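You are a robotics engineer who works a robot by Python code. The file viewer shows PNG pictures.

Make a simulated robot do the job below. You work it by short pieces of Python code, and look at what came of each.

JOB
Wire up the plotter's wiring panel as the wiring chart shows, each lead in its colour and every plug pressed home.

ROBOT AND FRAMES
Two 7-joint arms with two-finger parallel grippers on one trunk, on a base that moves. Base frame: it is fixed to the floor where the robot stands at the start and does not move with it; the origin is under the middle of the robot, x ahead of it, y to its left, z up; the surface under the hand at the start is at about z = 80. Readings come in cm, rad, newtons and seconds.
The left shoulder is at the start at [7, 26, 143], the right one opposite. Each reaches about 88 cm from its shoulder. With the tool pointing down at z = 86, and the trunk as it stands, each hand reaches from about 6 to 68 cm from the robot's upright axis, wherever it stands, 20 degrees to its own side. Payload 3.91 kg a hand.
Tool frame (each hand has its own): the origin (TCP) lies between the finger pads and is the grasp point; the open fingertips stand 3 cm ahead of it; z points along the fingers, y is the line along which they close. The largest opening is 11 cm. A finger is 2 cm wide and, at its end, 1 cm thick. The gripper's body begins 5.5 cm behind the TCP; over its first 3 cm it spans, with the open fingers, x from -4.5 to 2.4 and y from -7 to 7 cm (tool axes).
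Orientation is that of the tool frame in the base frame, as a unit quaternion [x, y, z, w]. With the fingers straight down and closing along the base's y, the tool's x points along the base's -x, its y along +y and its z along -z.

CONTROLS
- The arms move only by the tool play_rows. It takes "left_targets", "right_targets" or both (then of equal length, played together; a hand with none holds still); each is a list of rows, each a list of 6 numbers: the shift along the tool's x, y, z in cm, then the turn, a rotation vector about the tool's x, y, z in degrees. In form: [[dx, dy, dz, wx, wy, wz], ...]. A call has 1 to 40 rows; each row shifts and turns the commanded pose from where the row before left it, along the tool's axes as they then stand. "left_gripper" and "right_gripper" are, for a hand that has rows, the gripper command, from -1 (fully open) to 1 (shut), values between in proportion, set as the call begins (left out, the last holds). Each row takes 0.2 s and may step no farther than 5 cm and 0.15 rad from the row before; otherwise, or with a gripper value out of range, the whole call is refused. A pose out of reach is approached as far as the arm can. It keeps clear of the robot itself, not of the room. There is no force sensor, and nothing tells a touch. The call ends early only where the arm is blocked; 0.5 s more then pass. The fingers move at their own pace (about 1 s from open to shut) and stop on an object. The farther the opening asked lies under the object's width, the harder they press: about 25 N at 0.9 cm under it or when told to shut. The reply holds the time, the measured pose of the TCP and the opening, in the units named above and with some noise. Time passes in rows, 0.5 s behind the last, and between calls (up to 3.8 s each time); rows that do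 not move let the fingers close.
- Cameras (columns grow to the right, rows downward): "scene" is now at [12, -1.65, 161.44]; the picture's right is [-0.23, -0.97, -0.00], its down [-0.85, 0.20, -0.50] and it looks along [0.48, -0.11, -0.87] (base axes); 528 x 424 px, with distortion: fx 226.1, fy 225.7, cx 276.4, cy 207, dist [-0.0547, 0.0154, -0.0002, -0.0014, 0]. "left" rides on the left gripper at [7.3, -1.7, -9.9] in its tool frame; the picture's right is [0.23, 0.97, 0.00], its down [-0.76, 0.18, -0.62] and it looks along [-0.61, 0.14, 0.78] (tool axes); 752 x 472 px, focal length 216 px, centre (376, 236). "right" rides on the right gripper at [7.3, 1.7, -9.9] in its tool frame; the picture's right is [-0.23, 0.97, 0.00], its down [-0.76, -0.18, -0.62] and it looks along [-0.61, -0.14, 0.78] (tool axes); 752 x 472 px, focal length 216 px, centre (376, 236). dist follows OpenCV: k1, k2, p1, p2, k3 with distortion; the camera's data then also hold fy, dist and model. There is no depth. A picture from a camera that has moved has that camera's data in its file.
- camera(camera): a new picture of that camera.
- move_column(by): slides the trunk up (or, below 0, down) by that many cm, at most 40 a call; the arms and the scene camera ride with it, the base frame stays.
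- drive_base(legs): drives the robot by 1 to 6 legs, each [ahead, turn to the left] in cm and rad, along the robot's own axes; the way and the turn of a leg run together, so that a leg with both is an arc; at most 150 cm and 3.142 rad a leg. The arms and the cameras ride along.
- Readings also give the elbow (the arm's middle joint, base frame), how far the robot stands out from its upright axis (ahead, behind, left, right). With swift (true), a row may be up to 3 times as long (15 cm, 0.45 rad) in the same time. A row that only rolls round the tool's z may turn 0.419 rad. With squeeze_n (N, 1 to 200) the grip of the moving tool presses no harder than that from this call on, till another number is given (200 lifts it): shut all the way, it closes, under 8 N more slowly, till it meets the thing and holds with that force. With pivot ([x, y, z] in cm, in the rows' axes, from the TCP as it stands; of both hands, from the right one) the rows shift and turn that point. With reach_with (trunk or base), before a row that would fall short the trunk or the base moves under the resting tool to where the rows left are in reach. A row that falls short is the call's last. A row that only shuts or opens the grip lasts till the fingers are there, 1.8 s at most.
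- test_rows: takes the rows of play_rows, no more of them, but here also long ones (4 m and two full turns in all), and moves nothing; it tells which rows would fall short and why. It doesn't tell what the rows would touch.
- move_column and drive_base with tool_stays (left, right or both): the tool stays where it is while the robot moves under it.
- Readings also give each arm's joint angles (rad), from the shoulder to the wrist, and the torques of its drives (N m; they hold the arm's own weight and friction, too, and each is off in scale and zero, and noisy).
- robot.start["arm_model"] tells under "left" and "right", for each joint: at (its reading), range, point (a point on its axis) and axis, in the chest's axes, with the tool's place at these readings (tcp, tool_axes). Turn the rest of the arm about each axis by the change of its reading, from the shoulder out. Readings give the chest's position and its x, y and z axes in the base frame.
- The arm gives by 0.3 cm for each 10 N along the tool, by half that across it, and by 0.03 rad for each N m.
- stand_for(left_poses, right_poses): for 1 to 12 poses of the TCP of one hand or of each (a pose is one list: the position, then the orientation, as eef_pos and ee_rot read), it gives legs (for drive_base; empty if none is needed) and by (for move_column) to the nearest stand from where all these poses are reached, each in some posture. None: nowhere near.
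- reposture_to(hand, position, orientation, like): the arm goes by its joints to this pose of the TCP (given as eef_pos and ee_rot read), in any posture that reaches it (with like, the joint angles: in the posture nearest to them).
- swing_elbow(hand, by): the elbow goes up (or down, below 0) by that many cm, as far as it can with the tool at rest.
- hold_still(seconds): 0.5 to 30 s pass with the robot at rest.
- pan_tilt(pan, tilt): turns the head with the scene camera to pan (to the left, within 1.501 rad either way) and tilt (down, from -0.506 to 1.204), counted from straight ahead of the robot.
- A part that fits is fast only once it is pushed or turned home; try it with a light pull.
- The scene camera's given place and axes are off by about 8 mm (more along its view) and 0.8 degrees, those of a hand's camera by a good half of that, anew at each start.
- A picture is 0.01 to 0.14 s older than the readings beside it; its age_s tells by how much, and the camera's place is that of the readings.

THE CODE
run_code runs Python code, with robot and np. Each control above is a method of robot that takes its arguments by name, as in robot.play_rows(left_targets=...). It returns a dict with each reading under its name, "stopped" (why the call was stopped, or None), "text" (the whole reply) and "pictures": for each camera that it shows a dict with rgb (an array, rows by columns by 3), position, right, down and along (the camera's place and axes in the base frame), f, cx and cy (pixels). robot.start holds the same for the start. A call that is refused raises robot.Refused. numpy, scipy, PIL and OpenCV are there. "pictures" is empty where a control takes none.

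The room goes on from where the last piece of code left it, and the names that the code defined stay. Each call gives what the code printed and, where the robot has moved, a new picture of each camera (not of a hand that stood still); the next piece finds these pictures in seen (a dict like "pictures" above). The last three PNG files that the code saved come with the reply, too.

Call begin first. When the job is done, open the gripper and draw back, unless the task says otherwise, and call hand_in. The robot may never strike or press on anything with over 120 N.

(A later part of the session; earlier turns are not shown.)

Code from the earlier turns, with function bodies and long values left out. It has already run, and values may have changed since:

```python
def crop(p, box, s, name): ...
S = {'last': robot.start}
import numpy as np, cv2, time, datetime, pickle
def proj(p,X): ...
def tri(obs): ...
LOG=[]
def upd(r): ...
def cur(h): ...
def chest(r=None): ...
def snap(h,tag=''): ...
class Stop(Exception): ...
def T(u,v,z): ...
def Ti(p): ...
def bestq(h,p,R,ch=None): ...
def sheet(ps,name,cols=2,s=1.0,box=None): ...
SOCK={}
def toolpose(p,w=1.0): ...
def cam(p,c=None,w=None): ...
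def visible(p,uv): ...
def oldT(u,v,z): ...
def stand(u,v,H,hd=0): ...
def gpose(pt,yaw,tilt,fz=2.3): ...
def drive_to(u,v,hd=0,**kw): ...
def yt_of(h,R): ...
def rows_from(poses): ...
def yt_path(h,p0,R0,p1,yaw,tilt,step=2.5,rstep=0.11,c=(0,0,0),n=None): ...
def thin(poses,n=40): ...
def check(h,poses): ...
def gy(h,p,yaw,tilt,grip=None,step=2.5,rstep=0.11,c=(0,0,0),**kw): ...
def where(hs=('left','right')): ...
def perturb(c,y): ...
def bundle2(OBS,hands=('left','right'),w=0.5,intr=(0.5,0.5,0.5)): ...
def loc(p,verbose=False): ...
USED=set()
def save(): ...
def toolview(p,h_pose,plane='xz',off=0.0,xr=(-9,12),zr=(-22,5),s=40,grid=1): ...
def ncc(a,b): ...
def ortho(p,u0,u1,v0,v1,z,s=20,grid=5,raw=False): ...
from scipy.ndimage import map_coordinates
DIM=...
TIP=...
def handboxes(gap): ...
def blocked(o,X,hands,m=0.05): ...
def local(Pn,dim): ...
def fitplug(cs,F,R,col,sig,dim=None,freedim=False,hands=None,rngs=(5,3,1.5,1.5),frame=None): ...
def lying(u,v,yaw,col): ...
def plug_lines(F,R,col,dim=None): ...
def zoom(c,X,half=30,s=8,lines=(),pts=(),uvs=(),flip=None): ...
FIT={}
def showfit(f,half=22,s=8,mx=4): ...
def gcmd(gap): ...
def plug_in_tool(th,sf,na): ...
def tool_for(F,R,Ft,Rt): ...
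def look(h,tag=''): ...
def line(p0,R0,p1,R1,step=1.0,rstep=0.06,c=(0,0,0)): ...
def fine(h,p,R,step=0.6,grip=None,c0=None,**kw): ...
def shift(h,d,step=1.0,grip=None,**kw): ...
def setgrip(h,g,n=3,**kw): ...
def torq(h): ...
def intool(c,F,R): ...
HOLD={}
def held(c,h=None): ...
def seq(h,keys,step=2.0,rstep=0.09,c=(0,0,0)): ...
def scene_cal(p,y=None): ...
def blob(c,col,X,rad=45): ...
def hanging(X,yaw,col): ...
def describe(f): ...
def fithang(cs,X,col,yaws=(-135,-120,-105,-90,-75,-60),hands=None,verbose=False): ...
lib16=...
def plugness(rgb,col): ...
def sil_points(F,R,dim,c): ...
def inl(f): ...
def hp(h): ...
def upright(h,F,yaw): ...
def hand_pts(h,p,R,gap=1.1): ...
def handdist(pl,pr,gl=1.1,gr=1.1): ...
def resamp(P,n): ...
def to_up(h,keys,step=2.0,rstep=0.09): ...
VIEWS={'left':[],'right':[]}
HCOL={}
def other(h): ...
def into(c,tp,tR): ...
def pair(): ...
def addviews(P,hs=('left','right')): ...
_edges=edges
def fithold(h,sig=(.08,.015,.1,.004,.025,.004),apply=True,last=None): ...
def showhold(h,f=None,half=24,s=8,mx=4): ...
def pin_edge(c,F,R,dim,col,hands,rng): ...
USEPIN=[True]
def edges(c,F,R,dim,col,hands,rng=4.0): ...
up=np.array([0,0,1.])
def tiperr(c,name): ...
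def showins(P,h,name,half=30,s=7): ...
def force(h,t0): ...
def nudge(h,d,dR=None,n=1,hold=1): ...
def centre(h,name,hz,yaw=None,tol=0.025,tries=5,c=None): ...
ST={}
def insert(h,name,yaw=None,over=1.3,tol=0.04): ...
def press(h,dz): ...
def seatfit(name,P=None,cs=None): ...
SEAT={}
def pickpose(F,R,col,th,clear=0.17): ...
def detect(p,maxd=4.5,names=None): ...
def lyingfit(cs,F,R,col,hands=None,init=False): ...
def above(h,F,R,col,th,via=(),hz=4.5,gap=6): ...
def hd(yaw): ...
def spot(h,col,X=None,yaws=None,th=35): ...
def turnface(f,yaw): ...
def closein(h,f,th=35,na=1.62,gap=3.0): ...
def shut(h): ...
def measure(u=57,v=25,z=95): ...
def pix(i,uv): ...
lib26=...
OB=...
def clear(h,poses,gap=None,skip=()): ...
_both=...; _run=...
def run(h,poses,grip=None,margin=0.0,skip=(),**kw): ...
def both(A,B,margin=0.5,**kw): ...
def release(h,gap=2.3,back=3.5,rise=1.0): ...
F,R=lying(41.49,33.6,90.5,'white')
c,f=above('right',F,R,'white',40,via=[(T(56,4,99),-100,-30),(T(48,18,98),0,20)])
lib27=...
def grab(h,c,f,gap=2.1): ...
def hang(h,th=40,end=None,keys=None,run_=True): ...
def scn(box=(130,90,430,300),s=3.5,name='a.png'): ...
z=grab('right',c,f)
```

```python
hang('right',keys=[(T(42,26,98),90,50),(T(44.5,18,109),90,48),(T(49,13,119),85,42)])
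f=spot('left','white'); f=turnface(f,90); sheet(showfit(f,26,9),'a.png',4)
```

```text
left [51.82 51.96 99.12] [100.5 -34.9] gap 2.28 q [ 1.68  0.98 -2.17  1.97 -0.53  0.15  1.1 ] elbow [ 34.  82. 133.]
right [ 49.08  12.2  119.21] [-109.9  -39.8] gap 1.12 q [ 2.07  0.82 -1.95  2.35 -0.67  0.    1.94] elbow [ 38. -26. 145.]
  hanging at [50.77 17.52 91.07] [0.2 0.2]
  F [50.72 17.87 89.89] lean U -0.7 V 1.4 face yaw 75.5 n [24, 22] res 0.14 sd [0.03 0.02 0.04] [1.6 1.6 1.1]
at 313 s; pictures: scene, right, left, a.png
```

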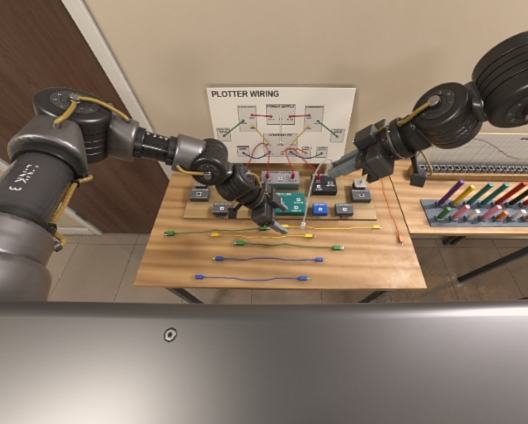

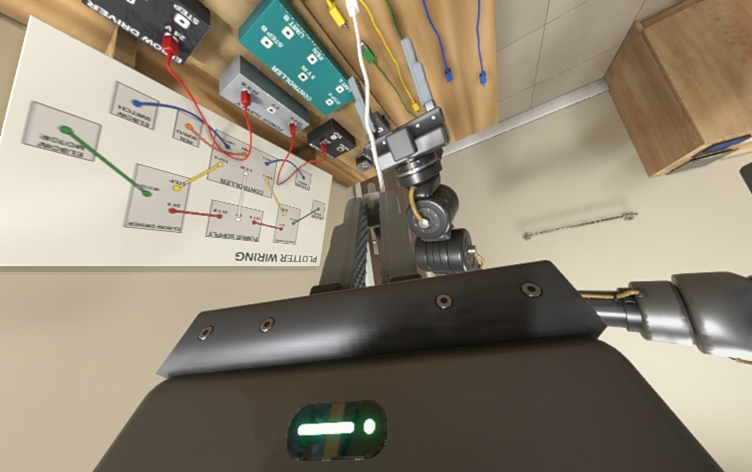

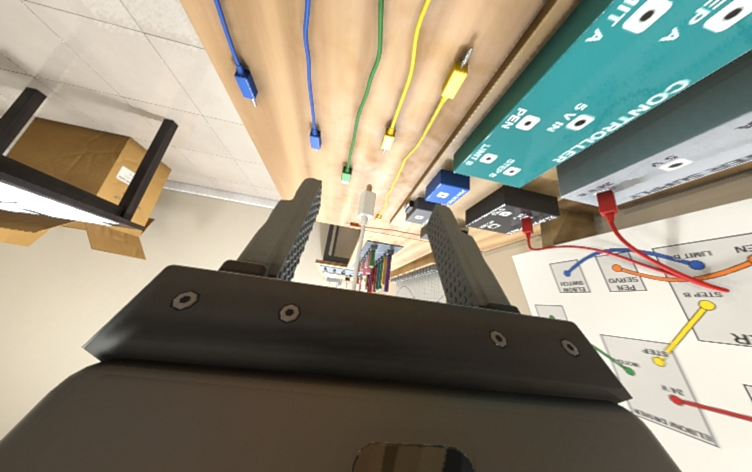

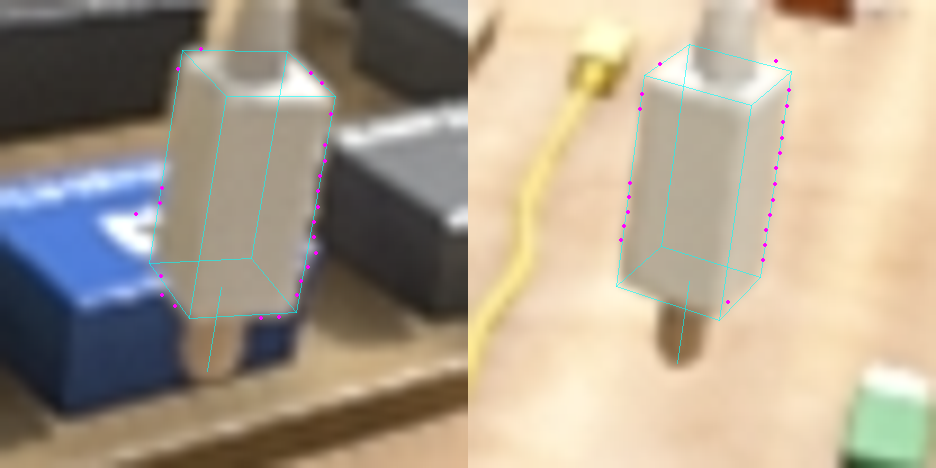

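```python
lib28 = r'''
def gedges(c,F,R,dim,col,hands,rng):
    if (F-c['position'])@c['along']<4: return None
    Pn,D=sil_points(F,R,dim,c)
    if len(Pn)==0: return None
    X=F+local(Pn,dim)@R.T
    uv=proj(c,X); tg=proj(c,X+0.01*D@R.T)-uv; tg/=np.linalg.norm(tg,axis=1,keepdims=True); nr=np.c_[-tg[:,1],tg[:,0]]
    cen=proj(c,F-R[:,0]*dim[0]/2); nr*=np.sign(((uv-cen)*nr).sum(1))[:,None]
    ok=~blocked(c['position'],X,hands,0.15)&(uv[:,0]>8)&(uv[:,0]<743)&(uv[:,1]>8)&(uv[:,1]<463)
    for s0,s1,rad in ((0,TIP[col][0],TIP[col][1]/2),(-dim[0]-3,-dim[0],0.36)):
        a,b=proj(c,F+R[:,0]*s0),proj(c,F+R[:,0]*s1); t=np.clip(((uv-a)@(b-a))/((b-a)@(b-a)+1e-9),-0.05 if s0==0 else 0,1 if s0==0 else 1.02)
        dd=np.linalg.norm(uv-a-t[:,None]*(b-a),axis=1); sc_=c['f']/((F-c['position'])@c['along'])
        ok&=~((dd<rad*sc_+(0.5 if s0==0 else 1.0))&(Pn[:,0]==(1 if s0==0 else 0)))
    ts=np.arange(-rng-1.5,rng+1.51,0.25); Q=uv[:,None]+ts[None,:,None]*nr[:,None]; img=np.asarray(c['rgb'],np.float32)
    prof=np.stack([map_coordinates(img[...,k],[Q[...,1],Q[...,0]],order=1,mode='nearest') for k in range(3)],-1)
    g=np.linalg.norm(prof[:,6:]-prof[:,:-6],axis=2); tt=ts[3:-3]; out=[]
    for k in np.nonzero(ok)[0]:
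        pk=[j for j in range(2,len(tt)-2) if g[k,j]>=g[k,j-2:j+3].max() and g[k,j]>14]
        if not pk: continue
        j=max(pk,key=lambda j:np.sqrt(g[k,j])*np.exp(-(tt[j]/(rng+0.5))**2)); a,b,d=g[k,j-2],g[k,j],g[k,j+2]
        out.append((k,tt[j]+0.5*0.5*(a-d)/(a-2*b+d-1e-9)))
    if not out: return None
    k=np.array([o[0] for o in out]); t=np.array([o[1] for o in out]); return Pn[k],uv[k]+t[:,None]*nr[k],nr[k]
GRAD={'white','orange'}
def edges(c,F,R,dim,col,hands,rng=4.0):
    hands=c.get('hands',hands); e=(gedges(c,F,R,dim,col,hands,min(rng,3)) if col in GRAD else _edges(c,F,R,dim,col,hands,rng))
    inair=('hands' in c) or (81.5<F[2] and abs(R[2,0])>0.8 and min(np.linalg.norm(F-X) for X in SOCK.values())>1)
    p=pin_edge(c,F,R,dim,col,hands,rng) if USEPIN[0] and rng<=2 and inair else None
    if p is None: return e
    return p if e is None else tuple(np.concatenate([a,b]) for a,b in zip(e,p))
'''
open('lib28.py','w').write(lib28); exec(lib28)
cs=f['cs']; X=f['F']+1.16*up
f=fithang(cs,X,'white',yaws=np.arange(60,136,15),verbose=True); f['cs']=cs; f=turnface(f,90); describe(f); sheet(showfit(f,26,9),'a.png',4)
```

```text
60 75.2  F [50.73 17.85 89.89] lean U 0.2 V 0.5 face yaw 75.7 n [44, 44] res 0.10 sd [0.02 0.01 0.01] [1.3 0.7 0.7]
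75 75.4  F [50.73 17.85 89.89] lean U 0.2 V 0.4 face yaw 75.8 n [44, 44] res 0.10 sd [0.02 0.01 0.01] [1.3 0.7 0.6]
90 75.4  F [50.73 17.85 89.89] lean U 0.1 V 0.5 face yaw 75.8 n [44, 44] res 0.10 sd [0.02 0.01 0.02] [1.3 0.8 0.5]
105 69.7  F [50.74 17.82 89.77] lean U -0.7 V 2.3 face yaw 112.8 n [43, 41] res 0.06 sd [0.02 0.01 0.02] [1.3 0.9 0.4]
120 69.8  F [50.74 17.82 89.77] lean U -0.8 V 2.1 face yaw 112.5 n [45, 42] res 0.11 sd [0.02 0.01 0.02] [1.3 0.9 0.4]
135 70.0  F [50.74 17.83 89.77] lean U -0.8 V 2.4 face yaw 112.9 n [44, 41] res 0.07 sd [0.02 0.01 0.02] [1.3 0.9 0.4]
  F [50.73 17.85 89.89] lean U 0.2 V 0.4 face yaw 75.8 n [44, 44] res 0.10 sd [0.02 0.01 0.01] [1.3 0.7 0.6]
at 313 s; pictures: a.png
```

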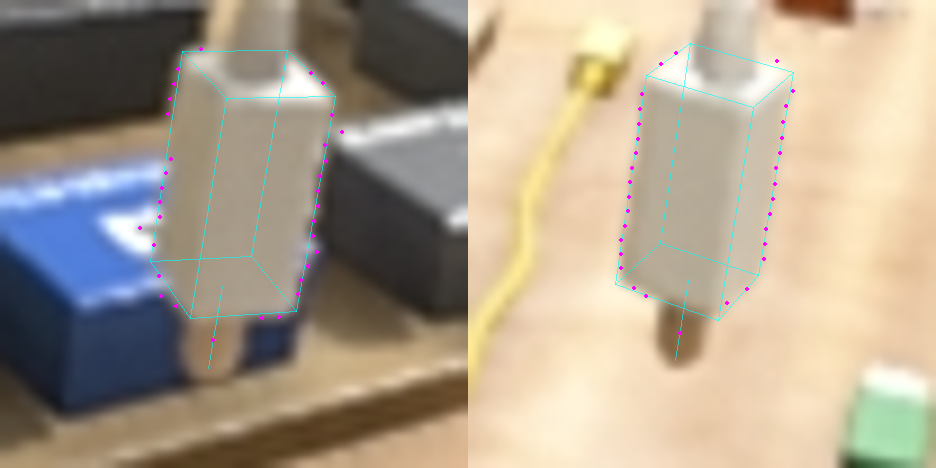

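```python
g=closein('left',f)
sheet(showfit(g,26,7),'a.png',4)
```

```text
F [50.73 17.85 89.88] lean U -0.4 V 1.0 face yaw 76.4 n [44, 42, 46] res 0.16 sd [0.02 0.01 0.01] [0.8 0.6 0.4]
 fine left err [-0.005  0.072 -0.112] 0.44 deg nloc 7
  F [50.73 17.85 89.89] lean U 0.1 V 0.7 face yaw 75.1 n [44, 44, 46, 60] res 0.10 sd [0.01 0.01 0.01] [0.5 0.6 0.2]
  in tool: th 34.7 side 0.1 roll -1.4 | sf 3.28 na 1.67 y -0.01
at 315 s; pictures: scene, left, a.png
```

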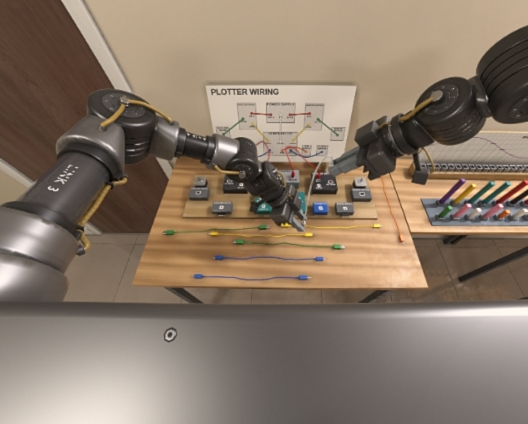

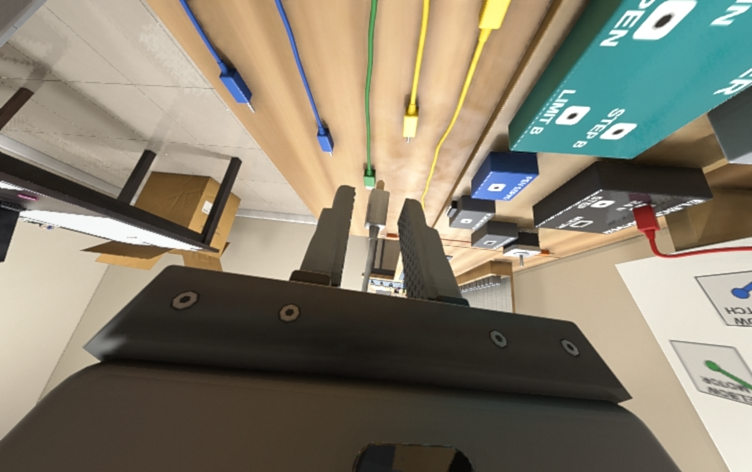

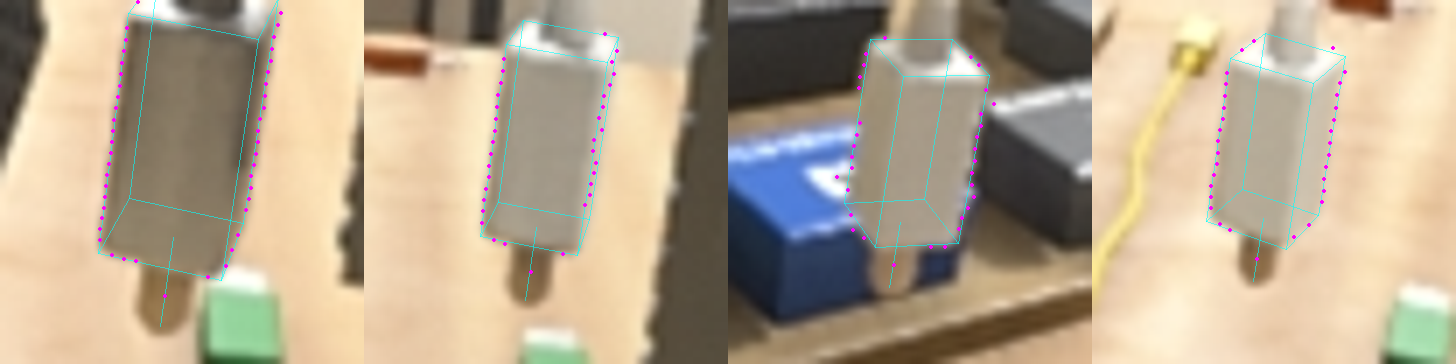

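```python
shift('left',(0,0,0.12)); c=look('left'); F1,R1=intool(c,g['F'],g['R']); _,Rt=plug_in_tool(34.8,0,0); HOLD['left']=plug_in_tool(34.8,F1@Rt[:,0],F1@Rt[:,2])
z=shut('left'); zs=measure(56,22,95)
both(to_up('left',[(T(64,25,92),165),(SOCK['PS_5']+2.5*up,172)]),to_up('right',[(T(61,14,92),-122),(T(68,14.5,90),-112)]))
where(); P=pair(); addviews(P); fl=fithold('left'); fr=fithold('right'); tiperr(P['left'],'PS_5')
sheet(showhold('left',fl)+showhold('right',fr),'a.png',4); sheet(showins(P,'left','PS_5'),'b.png',4)
```

```text
in tool: th 34.8 side 0.2 roll -1.5 | sf 3.42 na 1.70 y 0.09
  gap 1.1
  hands at least 6.4 cm apart
  hands at least 3.4 cm apart
  nloc 9 10
  in tool: th 35.4 side -0.0 roll -0.0 | sf 3.41 na 1.75 y 0.00
   n [19, 12, 8] res 0.08 sd [0.022 0.01  0.01 ] 0.8
  in tool: th 39.8 side -0.0 roll 0.0 | sf 3.33 na 2.34 y -0.01
   n [27, 28, 11] res 0.17 sd [0.019 0.009 0.007] 0.4
  hands at least 3.3 cm apart
left [73.67 25.42 91.27] [172.2 -35.2] gap 1.1 q [ 1.35 -0.08 -1.98  0.95 -0.74 -0.44  2.42] elbow [ 48.  46. 124.]
right [67.1  12.41 93.33] [-112.2  -39.9] gap 1.12 q [ 1.44  0.52 -2.08  1.42 -0.3   0.13  1.36] elbow [ 46. -17. 127.]
  in tool: th 35.6 side -0.0 roll -0.0 | sf 3.42 na 1.76 y 0.02
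   n [19, 12, 7] res 0.05 sd [0.022 0.013 0.01 ] 0.8
  in tool: th 39.9 side -0.2 roll -0.1 | sf 3.27 na 2.33 y 0.02
   n [28, 29, 89, 9] res 0.28 sd [0.005 0.008 0.006] 0.2
  left tip-socket U 0.169 V 0.172 z 1.468 | lean -0.4 0.2 | nloc 4
at 327 s; pictures: scene, right, left, a.png, b.png
```

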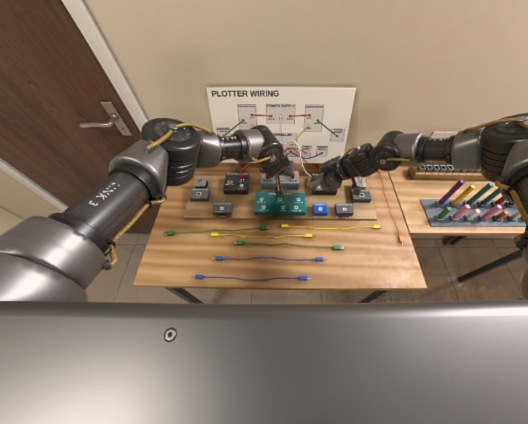

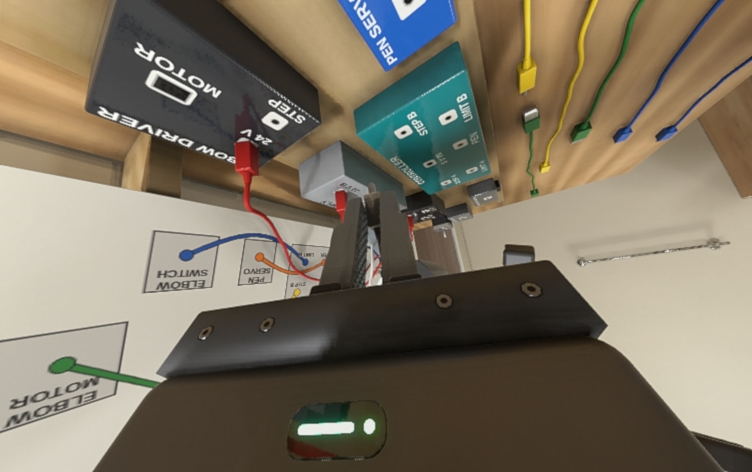

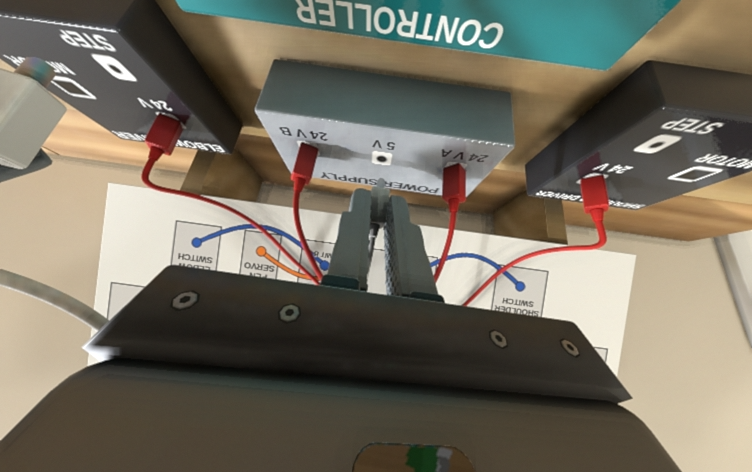

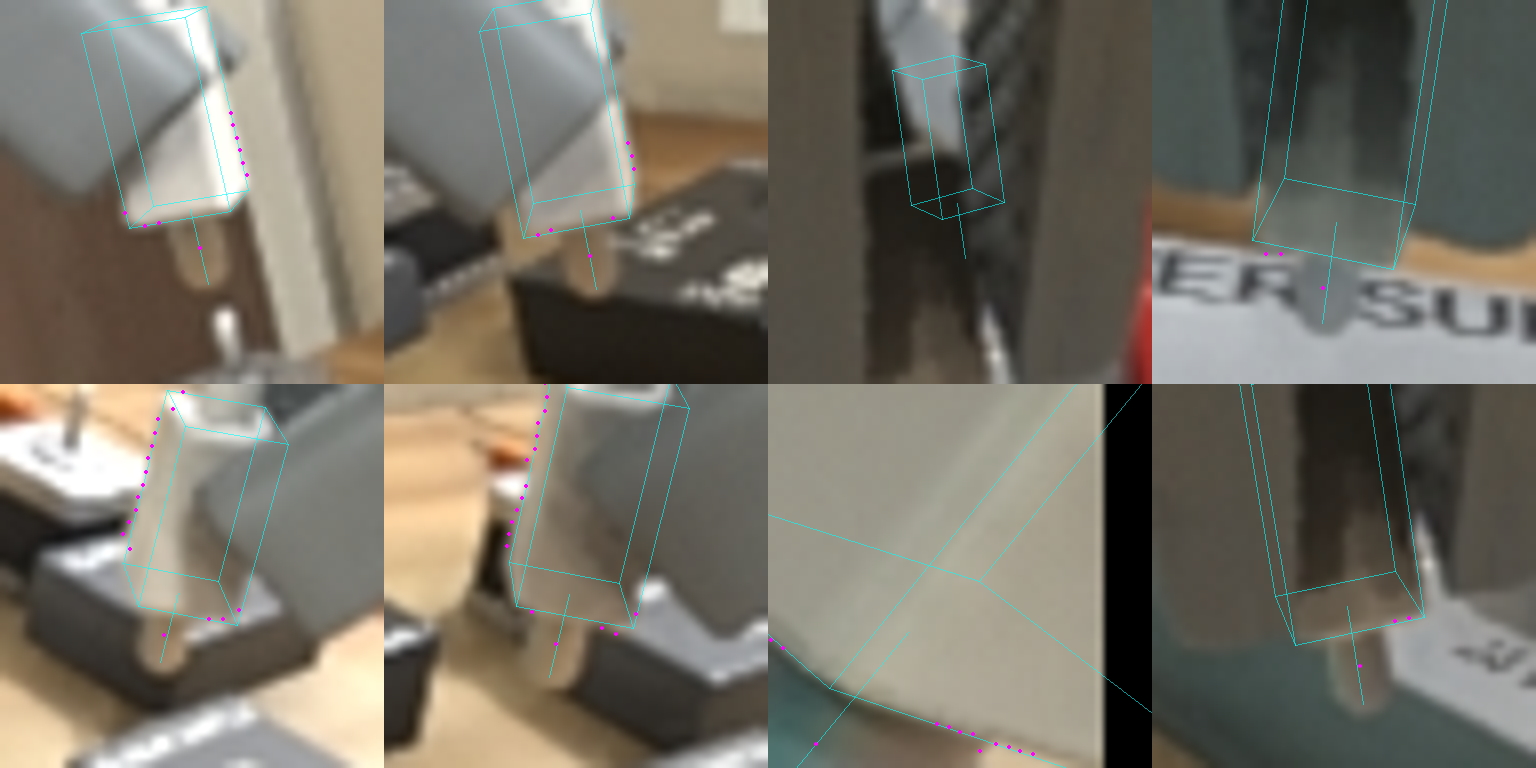

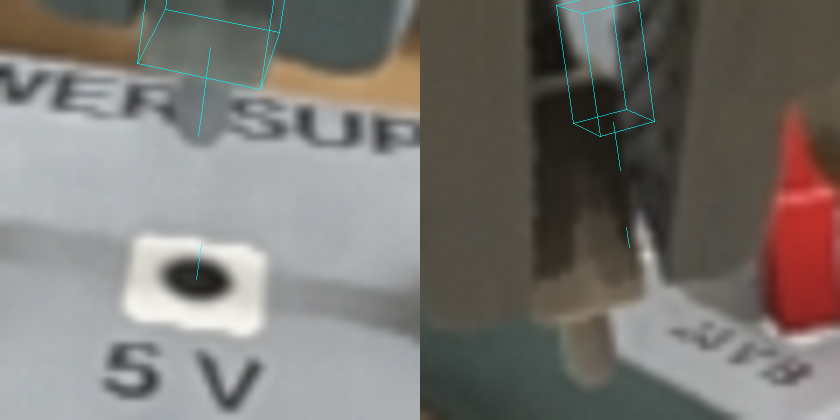

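```python
HOLD['left']=plug_in_tool(35.4,3.41,1.75); HOLD['right']=plug_in_tool(39.8,3.32,2.34)
ok=insert('left','PS_5'); print(ok); P=pair(); z=showins(P,'left','PS_5',24,8)[:1]
if ok:
    release('left'); z+=seatfit('PS_5')
    run('left',seq('left',[(T(66,31,92),150,-35),(T(62,36,93),125,-35)],1.5))
    run('right',to_up('right',[(T(66,20,89),-130),(SOCK['C_5']+2.5*up,-140)],1.5))
    P=pair(); tiperr(P['right'],'C_5'); z+=showins(P,'right','C_5',24,8)
sheet(z,'a.png',5)
```

```text
left tip-socket U 0.163 V 0.160 z 1.489 | lean -0.2 0.2 | nloc 4
  left tip-socket U -0.109 V 0.002 z 0.324 | lean -0.2 0.2 | nloc 4
  left tip-socket U -0.019 V -0.033 z 0.242 | lean -0.1 -0.3 | nloc 4
  cmd -0.55 [1.1 0.5 5.3]  left tip-socket U -0.001 V -0.037 z -0.287 | lean 0.3 -0.3 | nloc 3
  cmd -1.45 [1.7 0.6 9.7]  left tip-socket U 0.013 V -0.030 z -0.897 | lean 0.4 -0.3 | nloc 4
  cmd -2.25 [-1.1  4.4 26.2]  left tip-socket U 0.072 V -0.037 z -0.977 | lean 1.2 -0.3 | nloc 4
True
  unloaded [2.  0.3 1.6]
  PS_5 face above socket 0.062 +- 0.028 [30, 3]
  right tip-socket U -0.174 V 0.014 z 1.640 | lean 0.1 0.1 | nloc 7
at 342 s; pictures: scene, right, left, a.png
```

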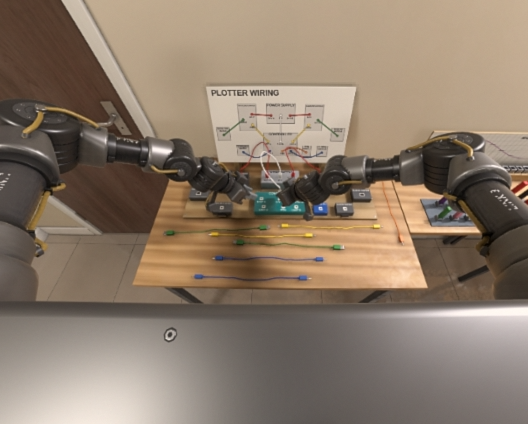

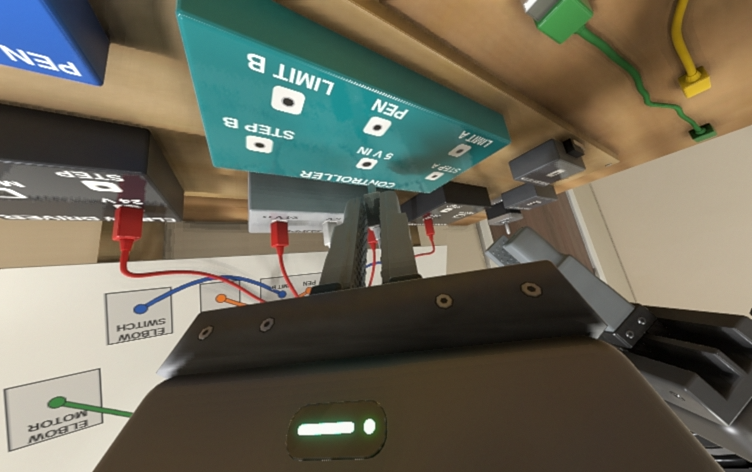

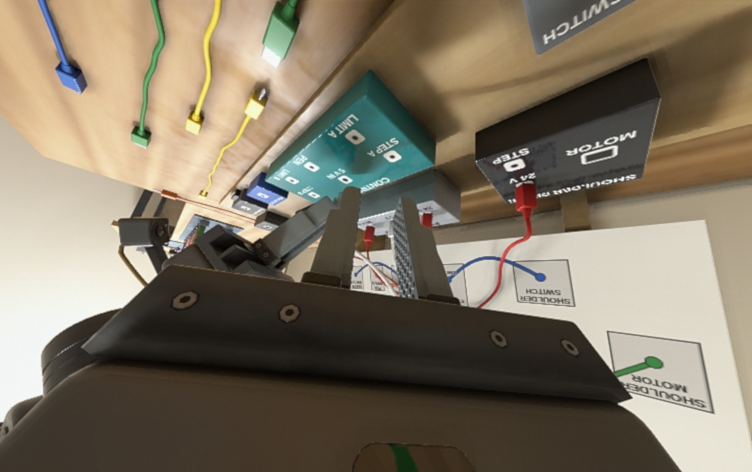

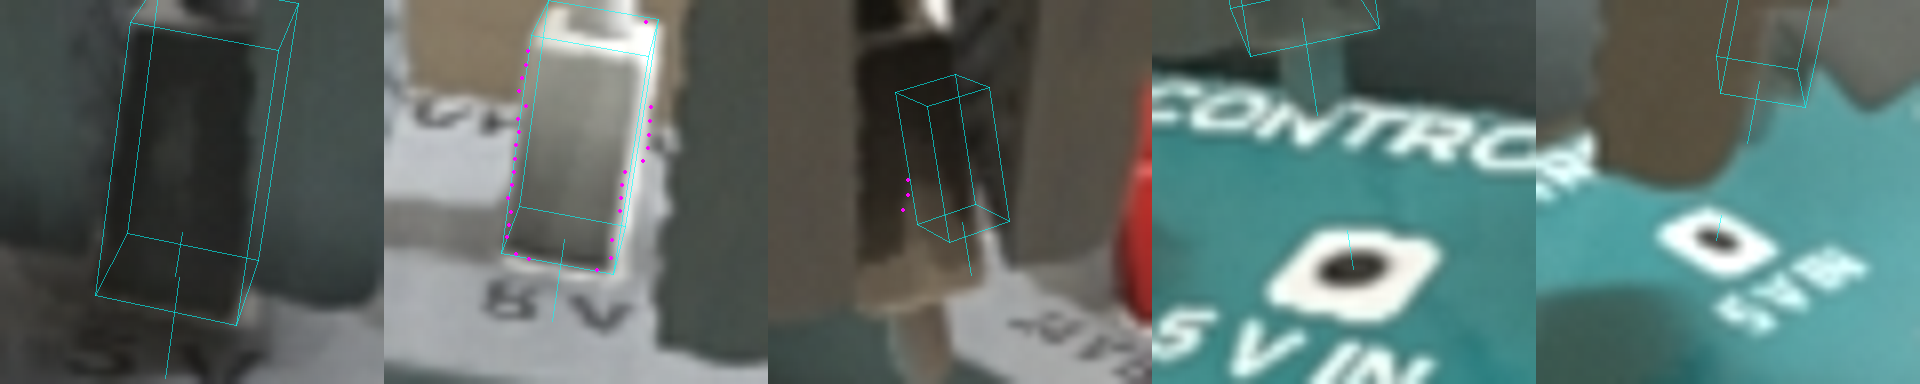

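```python
shift('left',(-1,2,0),grip=gcmd(6))
ok=insert('right','C_5'); print(ok); P=pair(); z=showins(P,'right','C_5',24,8)
if ok:
    release('right'); z+=seatfit('C_5')
    shift('right',(-8,-8,8),1.5); shift('left',(-8,10,6),1.5)
sheet(z,'b.png',4); scn((170,110,390,250),5)
```

```text
right tip-socket U -0.202 V 0.081 z 1.608 | lean 0.1 0.1 | nloc 7
  right tip-socket U 0.095 V -0.075 z 0.252 | lean 0.1 0.1 | nloc 7
  right tip-socket U -0.033 V 0.033 z 0.384 | lean -0.4 0.1 | nloc 7
  right tip-socket U -0.019 V -0.086 z 0.245 | lean 0.1 -0.4 | nloc 6
  right tip-socket U 0.105 V 0.024 z 0.321 | lean 0.1 0.0 | nloc 7
  cmd -0.55 [1.1 0.2 1.8]  right tip-socket U 0.004 V 0.014 z -0.346 | lean 0.3 0.2 | nloc 6
  cmd -1.45 [ 6.1  5.7 -0.4]  right tip-socket U 0.008 V 0.020 z -0.958 | lean 0.6 0.5 | nloc 5
  cmd -2.25 [ 5.2  5.5 12.8]  right tip-socket U 0.028 V 0.032 z -0.964 | lean 1.2 0.9 | nloc 5
True
  unloaded [-0.   1.3 -1.7]
  C_5 face above socket 0.044 +- 0.036 [19, 16]
at 359 s; pictures: scene, right, left, b.png, a.png
```

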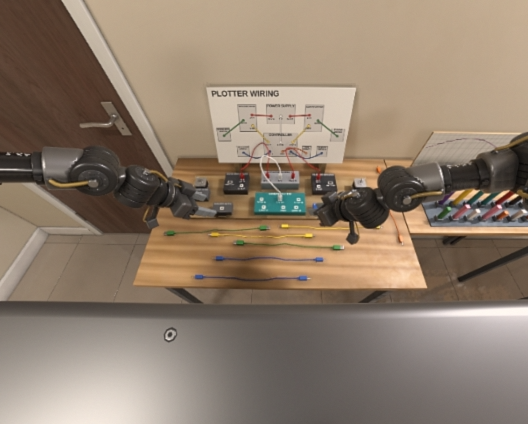

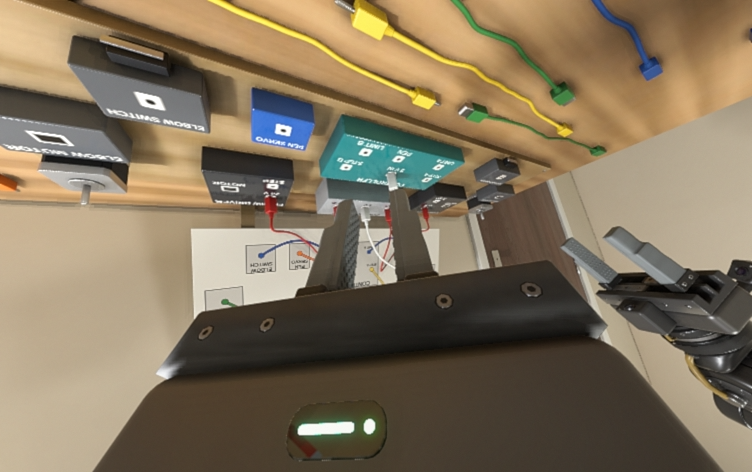

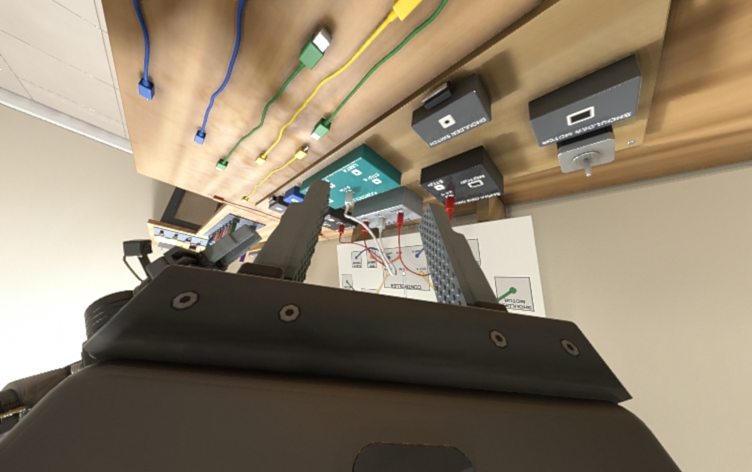

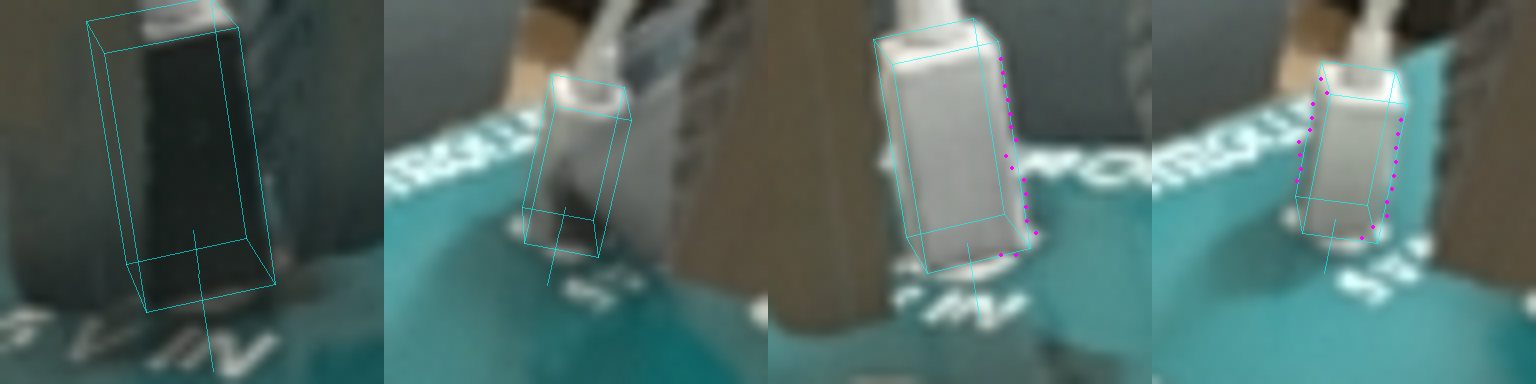

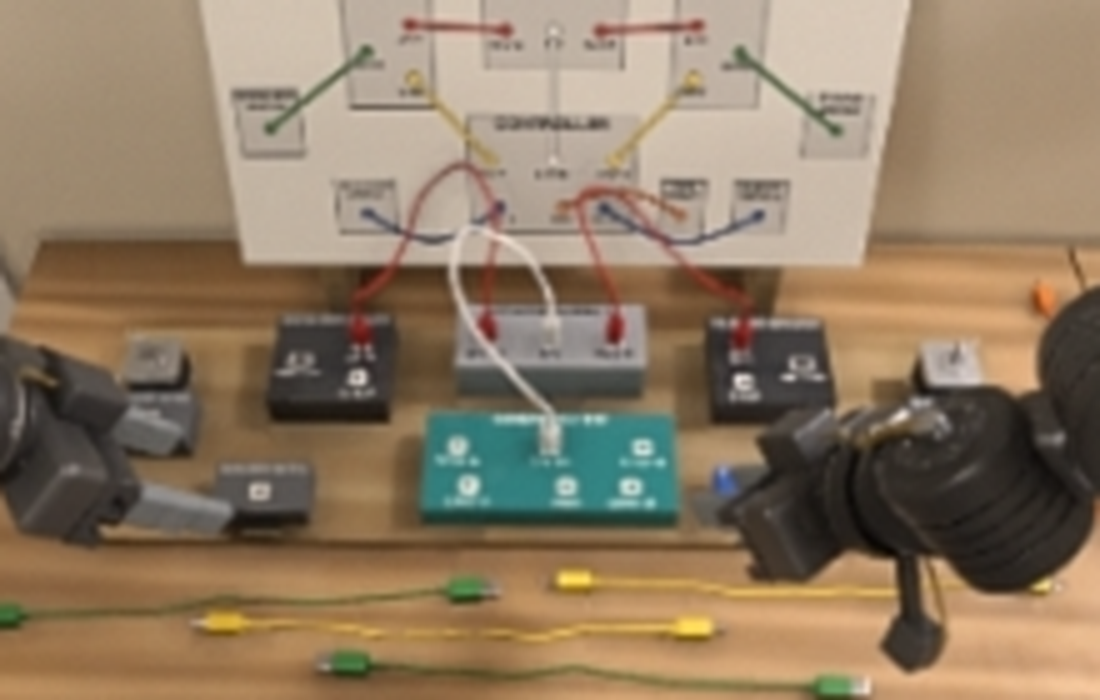

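```python
H=chest()[0][2]; print(H)
for Vb in (0,5,10,14):
    ch=stand(5,Vb,H); print('elbow',Vb,np.round([bestq(h,*gpose(p,yw,tl),ch)[1] for h,p,yw,tl in [('left',T(47.7,5,81),-93,50),('left',SOCK['ED_M']+2*up,180,-40),('right',SOCK['EM']+2*up,180,-35),('right',SOCK['EM']+2*up,-90,-35),('right',T(76,-18.3,81),0,48),('right',T(56,23.3,81),90,50)]],2))
for Vb in (36,41,46,50):
    ch=stand(5,Vb,H); print('shoulder',Vb,np.round([bestq(h,*gpose(p,yw,tl),ch)[1] for h,p,yw,tl in [('left',T(55.4,31,81),-86,50),('right',T(52.6,64.6,81),96,50),('left',SOCK['SM']+2*up,180,-40),('left',SOCK['SM']+2*up,90,-35),('right',SOCK['SD_M']+2*up,180,-35)]],2))
f=FIT['G1R']; cs=sorted([c for c,e in f['E']],key=lambda c:(f['F']-c['position'])@c['along'])
u,v,z=Ti(SOCK['ED_M'])
sheet([ortho(LOG[25],u-1.5,u+1.5,v-1.5,v+1.5,z,s=130,grid=0.5),ortho(LOG[39],53.9,56.9,28,31,80.95,s=130,grid=0.5)]+[zoom(c,f['F']+f['R'][:,0]*0.3,28,7,plug_lines(f['F'],f['R'],'green')) for c in cs[:2]],'a.png',4)
```

```text
132.97
elbow 0 [ 0.63  0.35  0.41  0.41  0.57 -0.06]
elbow 5 [0.66 0.22 0.53 0.5  0.67 0.12]
elbow 10 [0.56 0.08 0.65 0.57 0.75 0.26]
elbow 14 [ 0.47 -0.05  0.73  0.62  0.81  0.36]
shoulder 36 [ 0.5  -1.    0.77  0.61 -0.1 ]
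shoulder 41 [ 0.38 -0.04  0.66  0.56  0.07]
shoulder 46 [0.25 0.13 0.54 0.48 0.21]
shoulder 50 [0.13 0.25 0.45 0.4  0.31]
at 359 s; pictures: a.png
```

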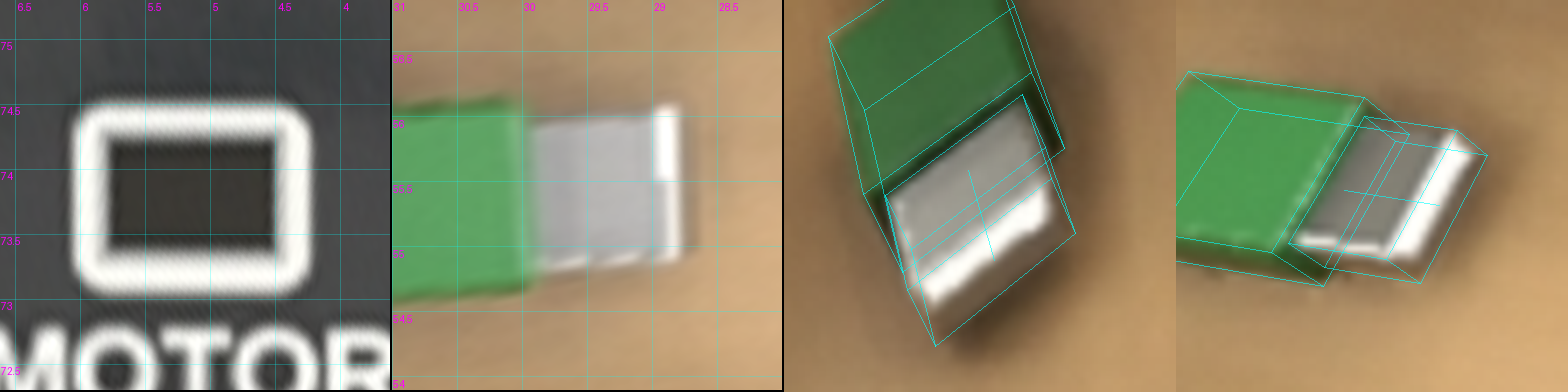

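```python
lib29 = r'''
def basev():
    x,y,a=S['last']['robot x, y, heading']; return Ti([x,y,0])[1]
def park(z=104):
    v=basev()
    gy('left',T(50,v+20,z),90,-20,grip=gcmd(3)); gy('right',T(50,v-20,z),-90,-20,grip=gcmd(3))
'''
open('lib29.py','w').write(lib29); exec(lib29)
park(); where()
r=drive_to(5,4); where(); P=pair(); print([(c['nloc'],Ti(c['tp']-cam(LOG[c['i']])['tp'])) for c in P.values()])
```

```text
left [ 50.1   45.02 103.84] [ 89.8 -19.6] gap 3.01 q [ 1.81  0.7  -2.09  2.08 -0.83  0.07  1.33] elbow [ 41.  74. 139.]
right [ 49.99   4.92 103.82] [-89.7 -20. ] gap 3.01 q [ 1.82  0.74 -2.12  2.11 -0.82  0.05  1.32] elbow [ 42. -24. 138.]
legs [[0, -1.5735682796197317], [21.039990601788542, 0], [0, 1.5597266251251378]]
base [4.748 4.386] -1.8998332530963644 None []
left [ 50.78  22.16 103.93] [ 87.5 -19.6] gap 3.01 q [ 1.81  0.7  -2.09  2.08 -0.83  0.07  1.33] elbow [ 43.  51. 139.]
right [ 49.16 -18.08 103.87] [-92.  -20.1] gap 3.01 q [ 1.82  0.74 -2.11  2.11 -0.82  0.06  1.32] elbow [ 39. -47. 139.]
[(6, array([-0.006, -0.063, -0.06 ])), (1, array([0., 0., 0.]))]
at 373 s; pictures: scene, right, left
```

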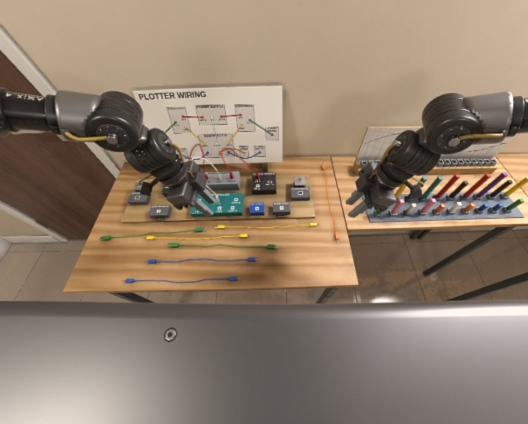

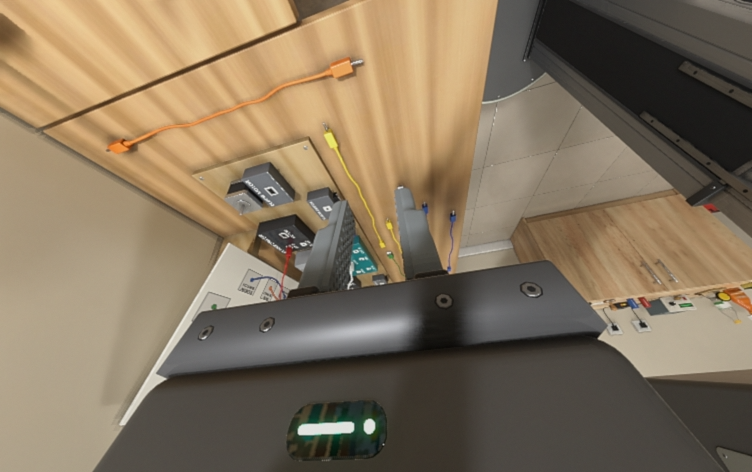

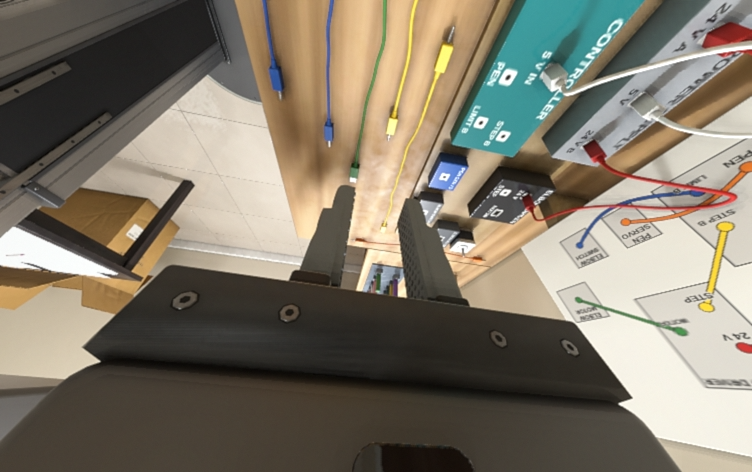

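```python
F,R=lying(47.72,4.23,-93,'green')
c,f=above('left',F,R,'green',40,via=[(T(49,16,98),0,15)])
z=showfit(f)
z.append(grab('left',c,f))
P=hang('left',end=(49,17,119),run_=False); print(check('left',P))
sheet(z,'b.png')
```

```text
lying F [47.78  4.29 80.57] yaw -92.2 [31] res 0.17
 fine left err [0.097 0.042 0.066] 0.37 deg nloc 2
  refit [0.09 0.01] [37] 0.06
 fine left err [0.174 0.01  0.023] 0.19 deg nloc 0
  refit [ 0.1  -0.07] [39] 0.12
  in tool: th 40.2 side -0.1 roll -0.0 | sf 3.39 na 2.39 y 0.10
  gap 1.38
(True, 'every row is in reach')
at 386 s; pictures: scene, left, b.png
```

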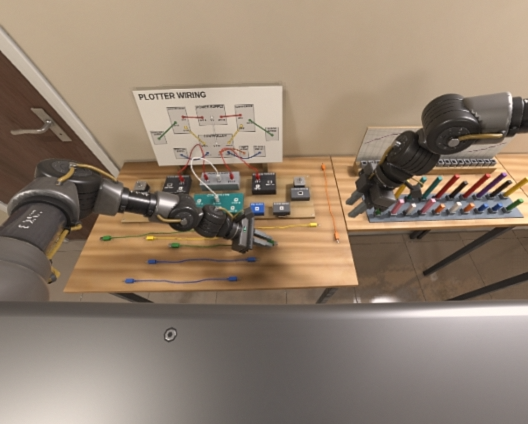

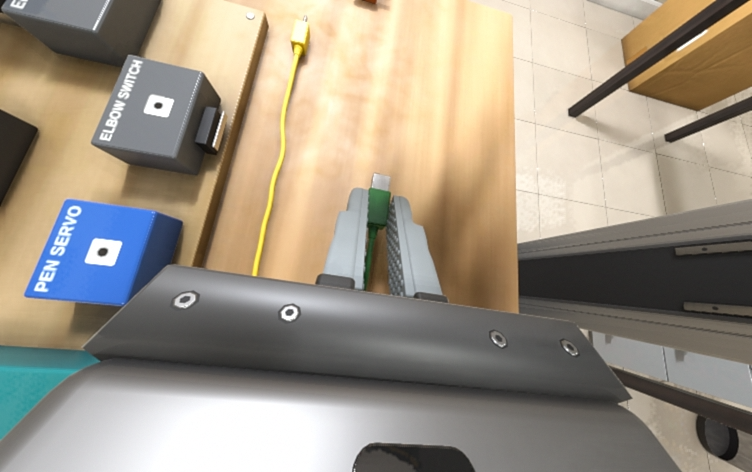

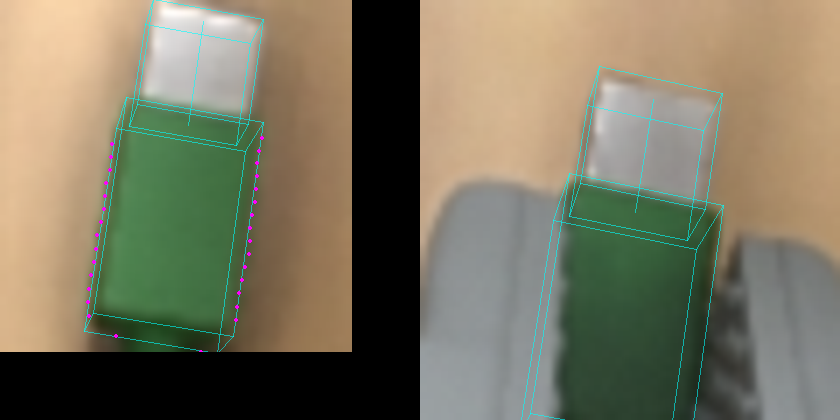

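```python
src=lib16[lib16.index('def edges'):lib16.index('def inl')].replace('def edges','def _edges').replace("        a,b=proj(c,F+R[:,0]*s0)","        if s0==0 and (c['position']-F)@R[:,0]<0: continue\n        a,b=proj(c,F+R[:,0]*s0)")
open('lib30.py','w').write(src); exec(src)
HOLD['left']=plug_in_tool(40,3.32,2.39)
hang('left',end=(49,17,119))
f=spot('right','green'); f=turnface(f,-90); describe(f); sheet(showfit(f,26,9),'a.png',4)
```

```text
left [ 49.07  17.15 118.83] [110.2 -40.1] gap 1.39 q [ 2.02  0.86 -1.92  2.37 -0.7  -0.03  1.93] elbow [ 38.  56. 143.]
right [ 49.15 -18.05 103.88] [-92.  -20.1] gap 3.01 q [ 1.82  0.74 -2.11  2.11 -0.82  0.06  1.32] elbow [ 39. -46. 138.]
  hanging at [50.41 11.39 90.53] [1.4 1.3]
  F [50.34 10.95 89.67] lean U -1.0 V 1.8 face yaw -81.8 n [31, 38] res 0.15 sd [0.02 0.01 0.04] [1.1 1.4 0.7]
  F [50.34 10.95 89.67] lean U -1.0 V 1.8 face yaw -81.8 n [31, 38] res 0.15 sd [0.02 0.01 0.04] [1.1 1.4 0.7]
at 410 s; pictures: scene, right, left, a.png
```

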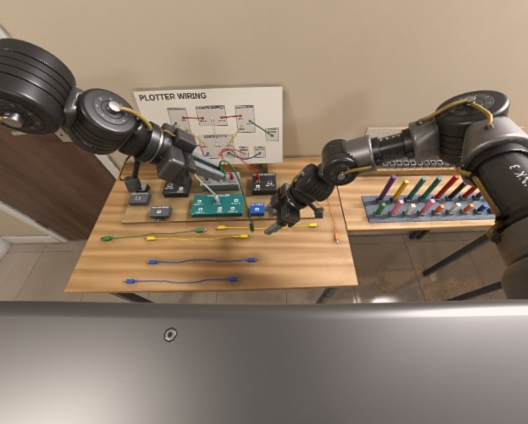

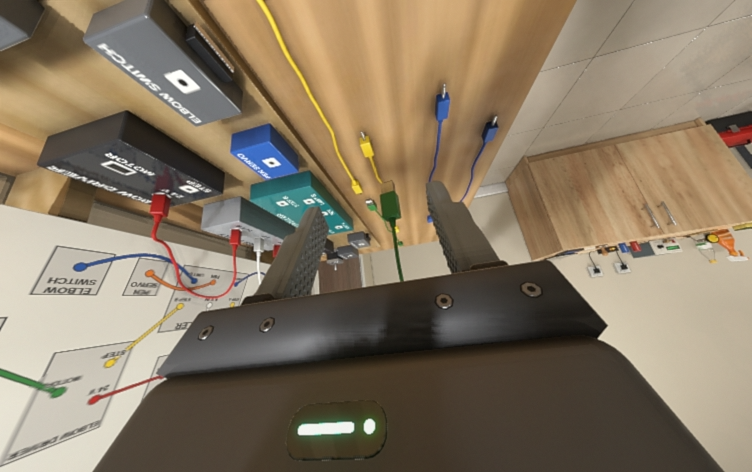

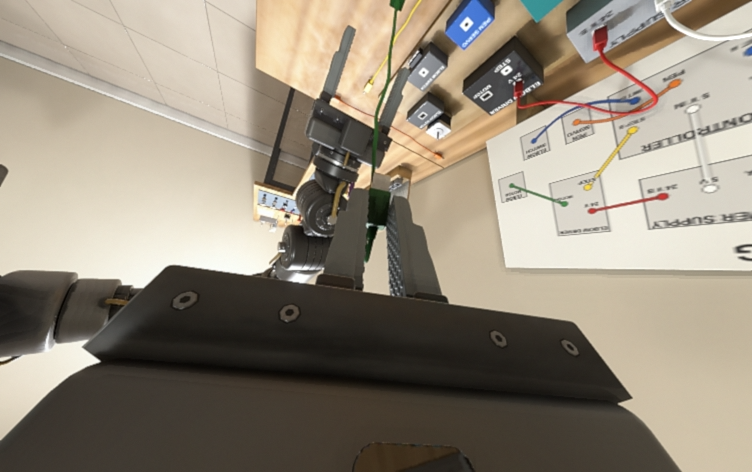

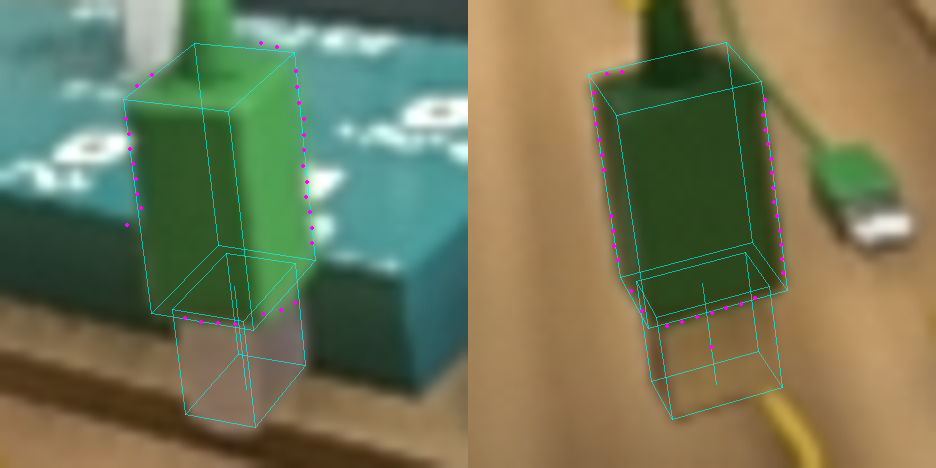

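```python
g=closein('right',f,gap=3.3)
z=showfit(g,26,7)[:1]
if abs(g['y'])<0.3:
    z.append(shut('right')); zs=measure(56,4,95); sheet(zs,'a.png',3)
sheet(z,'b.png')
```

```text
F [50.33 10.94 89.66] lean U -1.4 V 1.4 face yaw -82.4 n [32, 35, 34] res 0.16 sd [0.01 0.01 0.03] [0.9 1.3 0.5]
 fine right err [ 0.015  0.104 -0.001] 0.52 deg nloc 4
  F [50.35 10.96 89.66] lean U -0.4 V 2.0 face yaw -82.3 n [31, 36, 35, 41] res 0.17 sd [0.01 0.01 0.03] [0.7 1.2 0.4]
  in tool: th 34.3 side -1.2 roll -0.3 | sf 3.42 na 1.50 y -0.02
  gap 1.41
  hands at least 6.8 cm apart
  hands at least 3.1 cm apart
  nloc 8 4
  in tool: th 43.4 side 0.0 roll -0.1 | sf 3.19 na 2.49 y 0.02
   n [25, 32, 18] res 0.26 sd [0.009 0.012 0.009] 0.5
  in tool: th 34.5 side -0.0 roll -0.0 | sf 3.35 na 1.52 y -0.02
   n [8, 22, 20] res 0.10 sd [0.011 0.011 0.01 ] 0.6
at 419 s; pictures: scene, right, left, a.png, b.png
```

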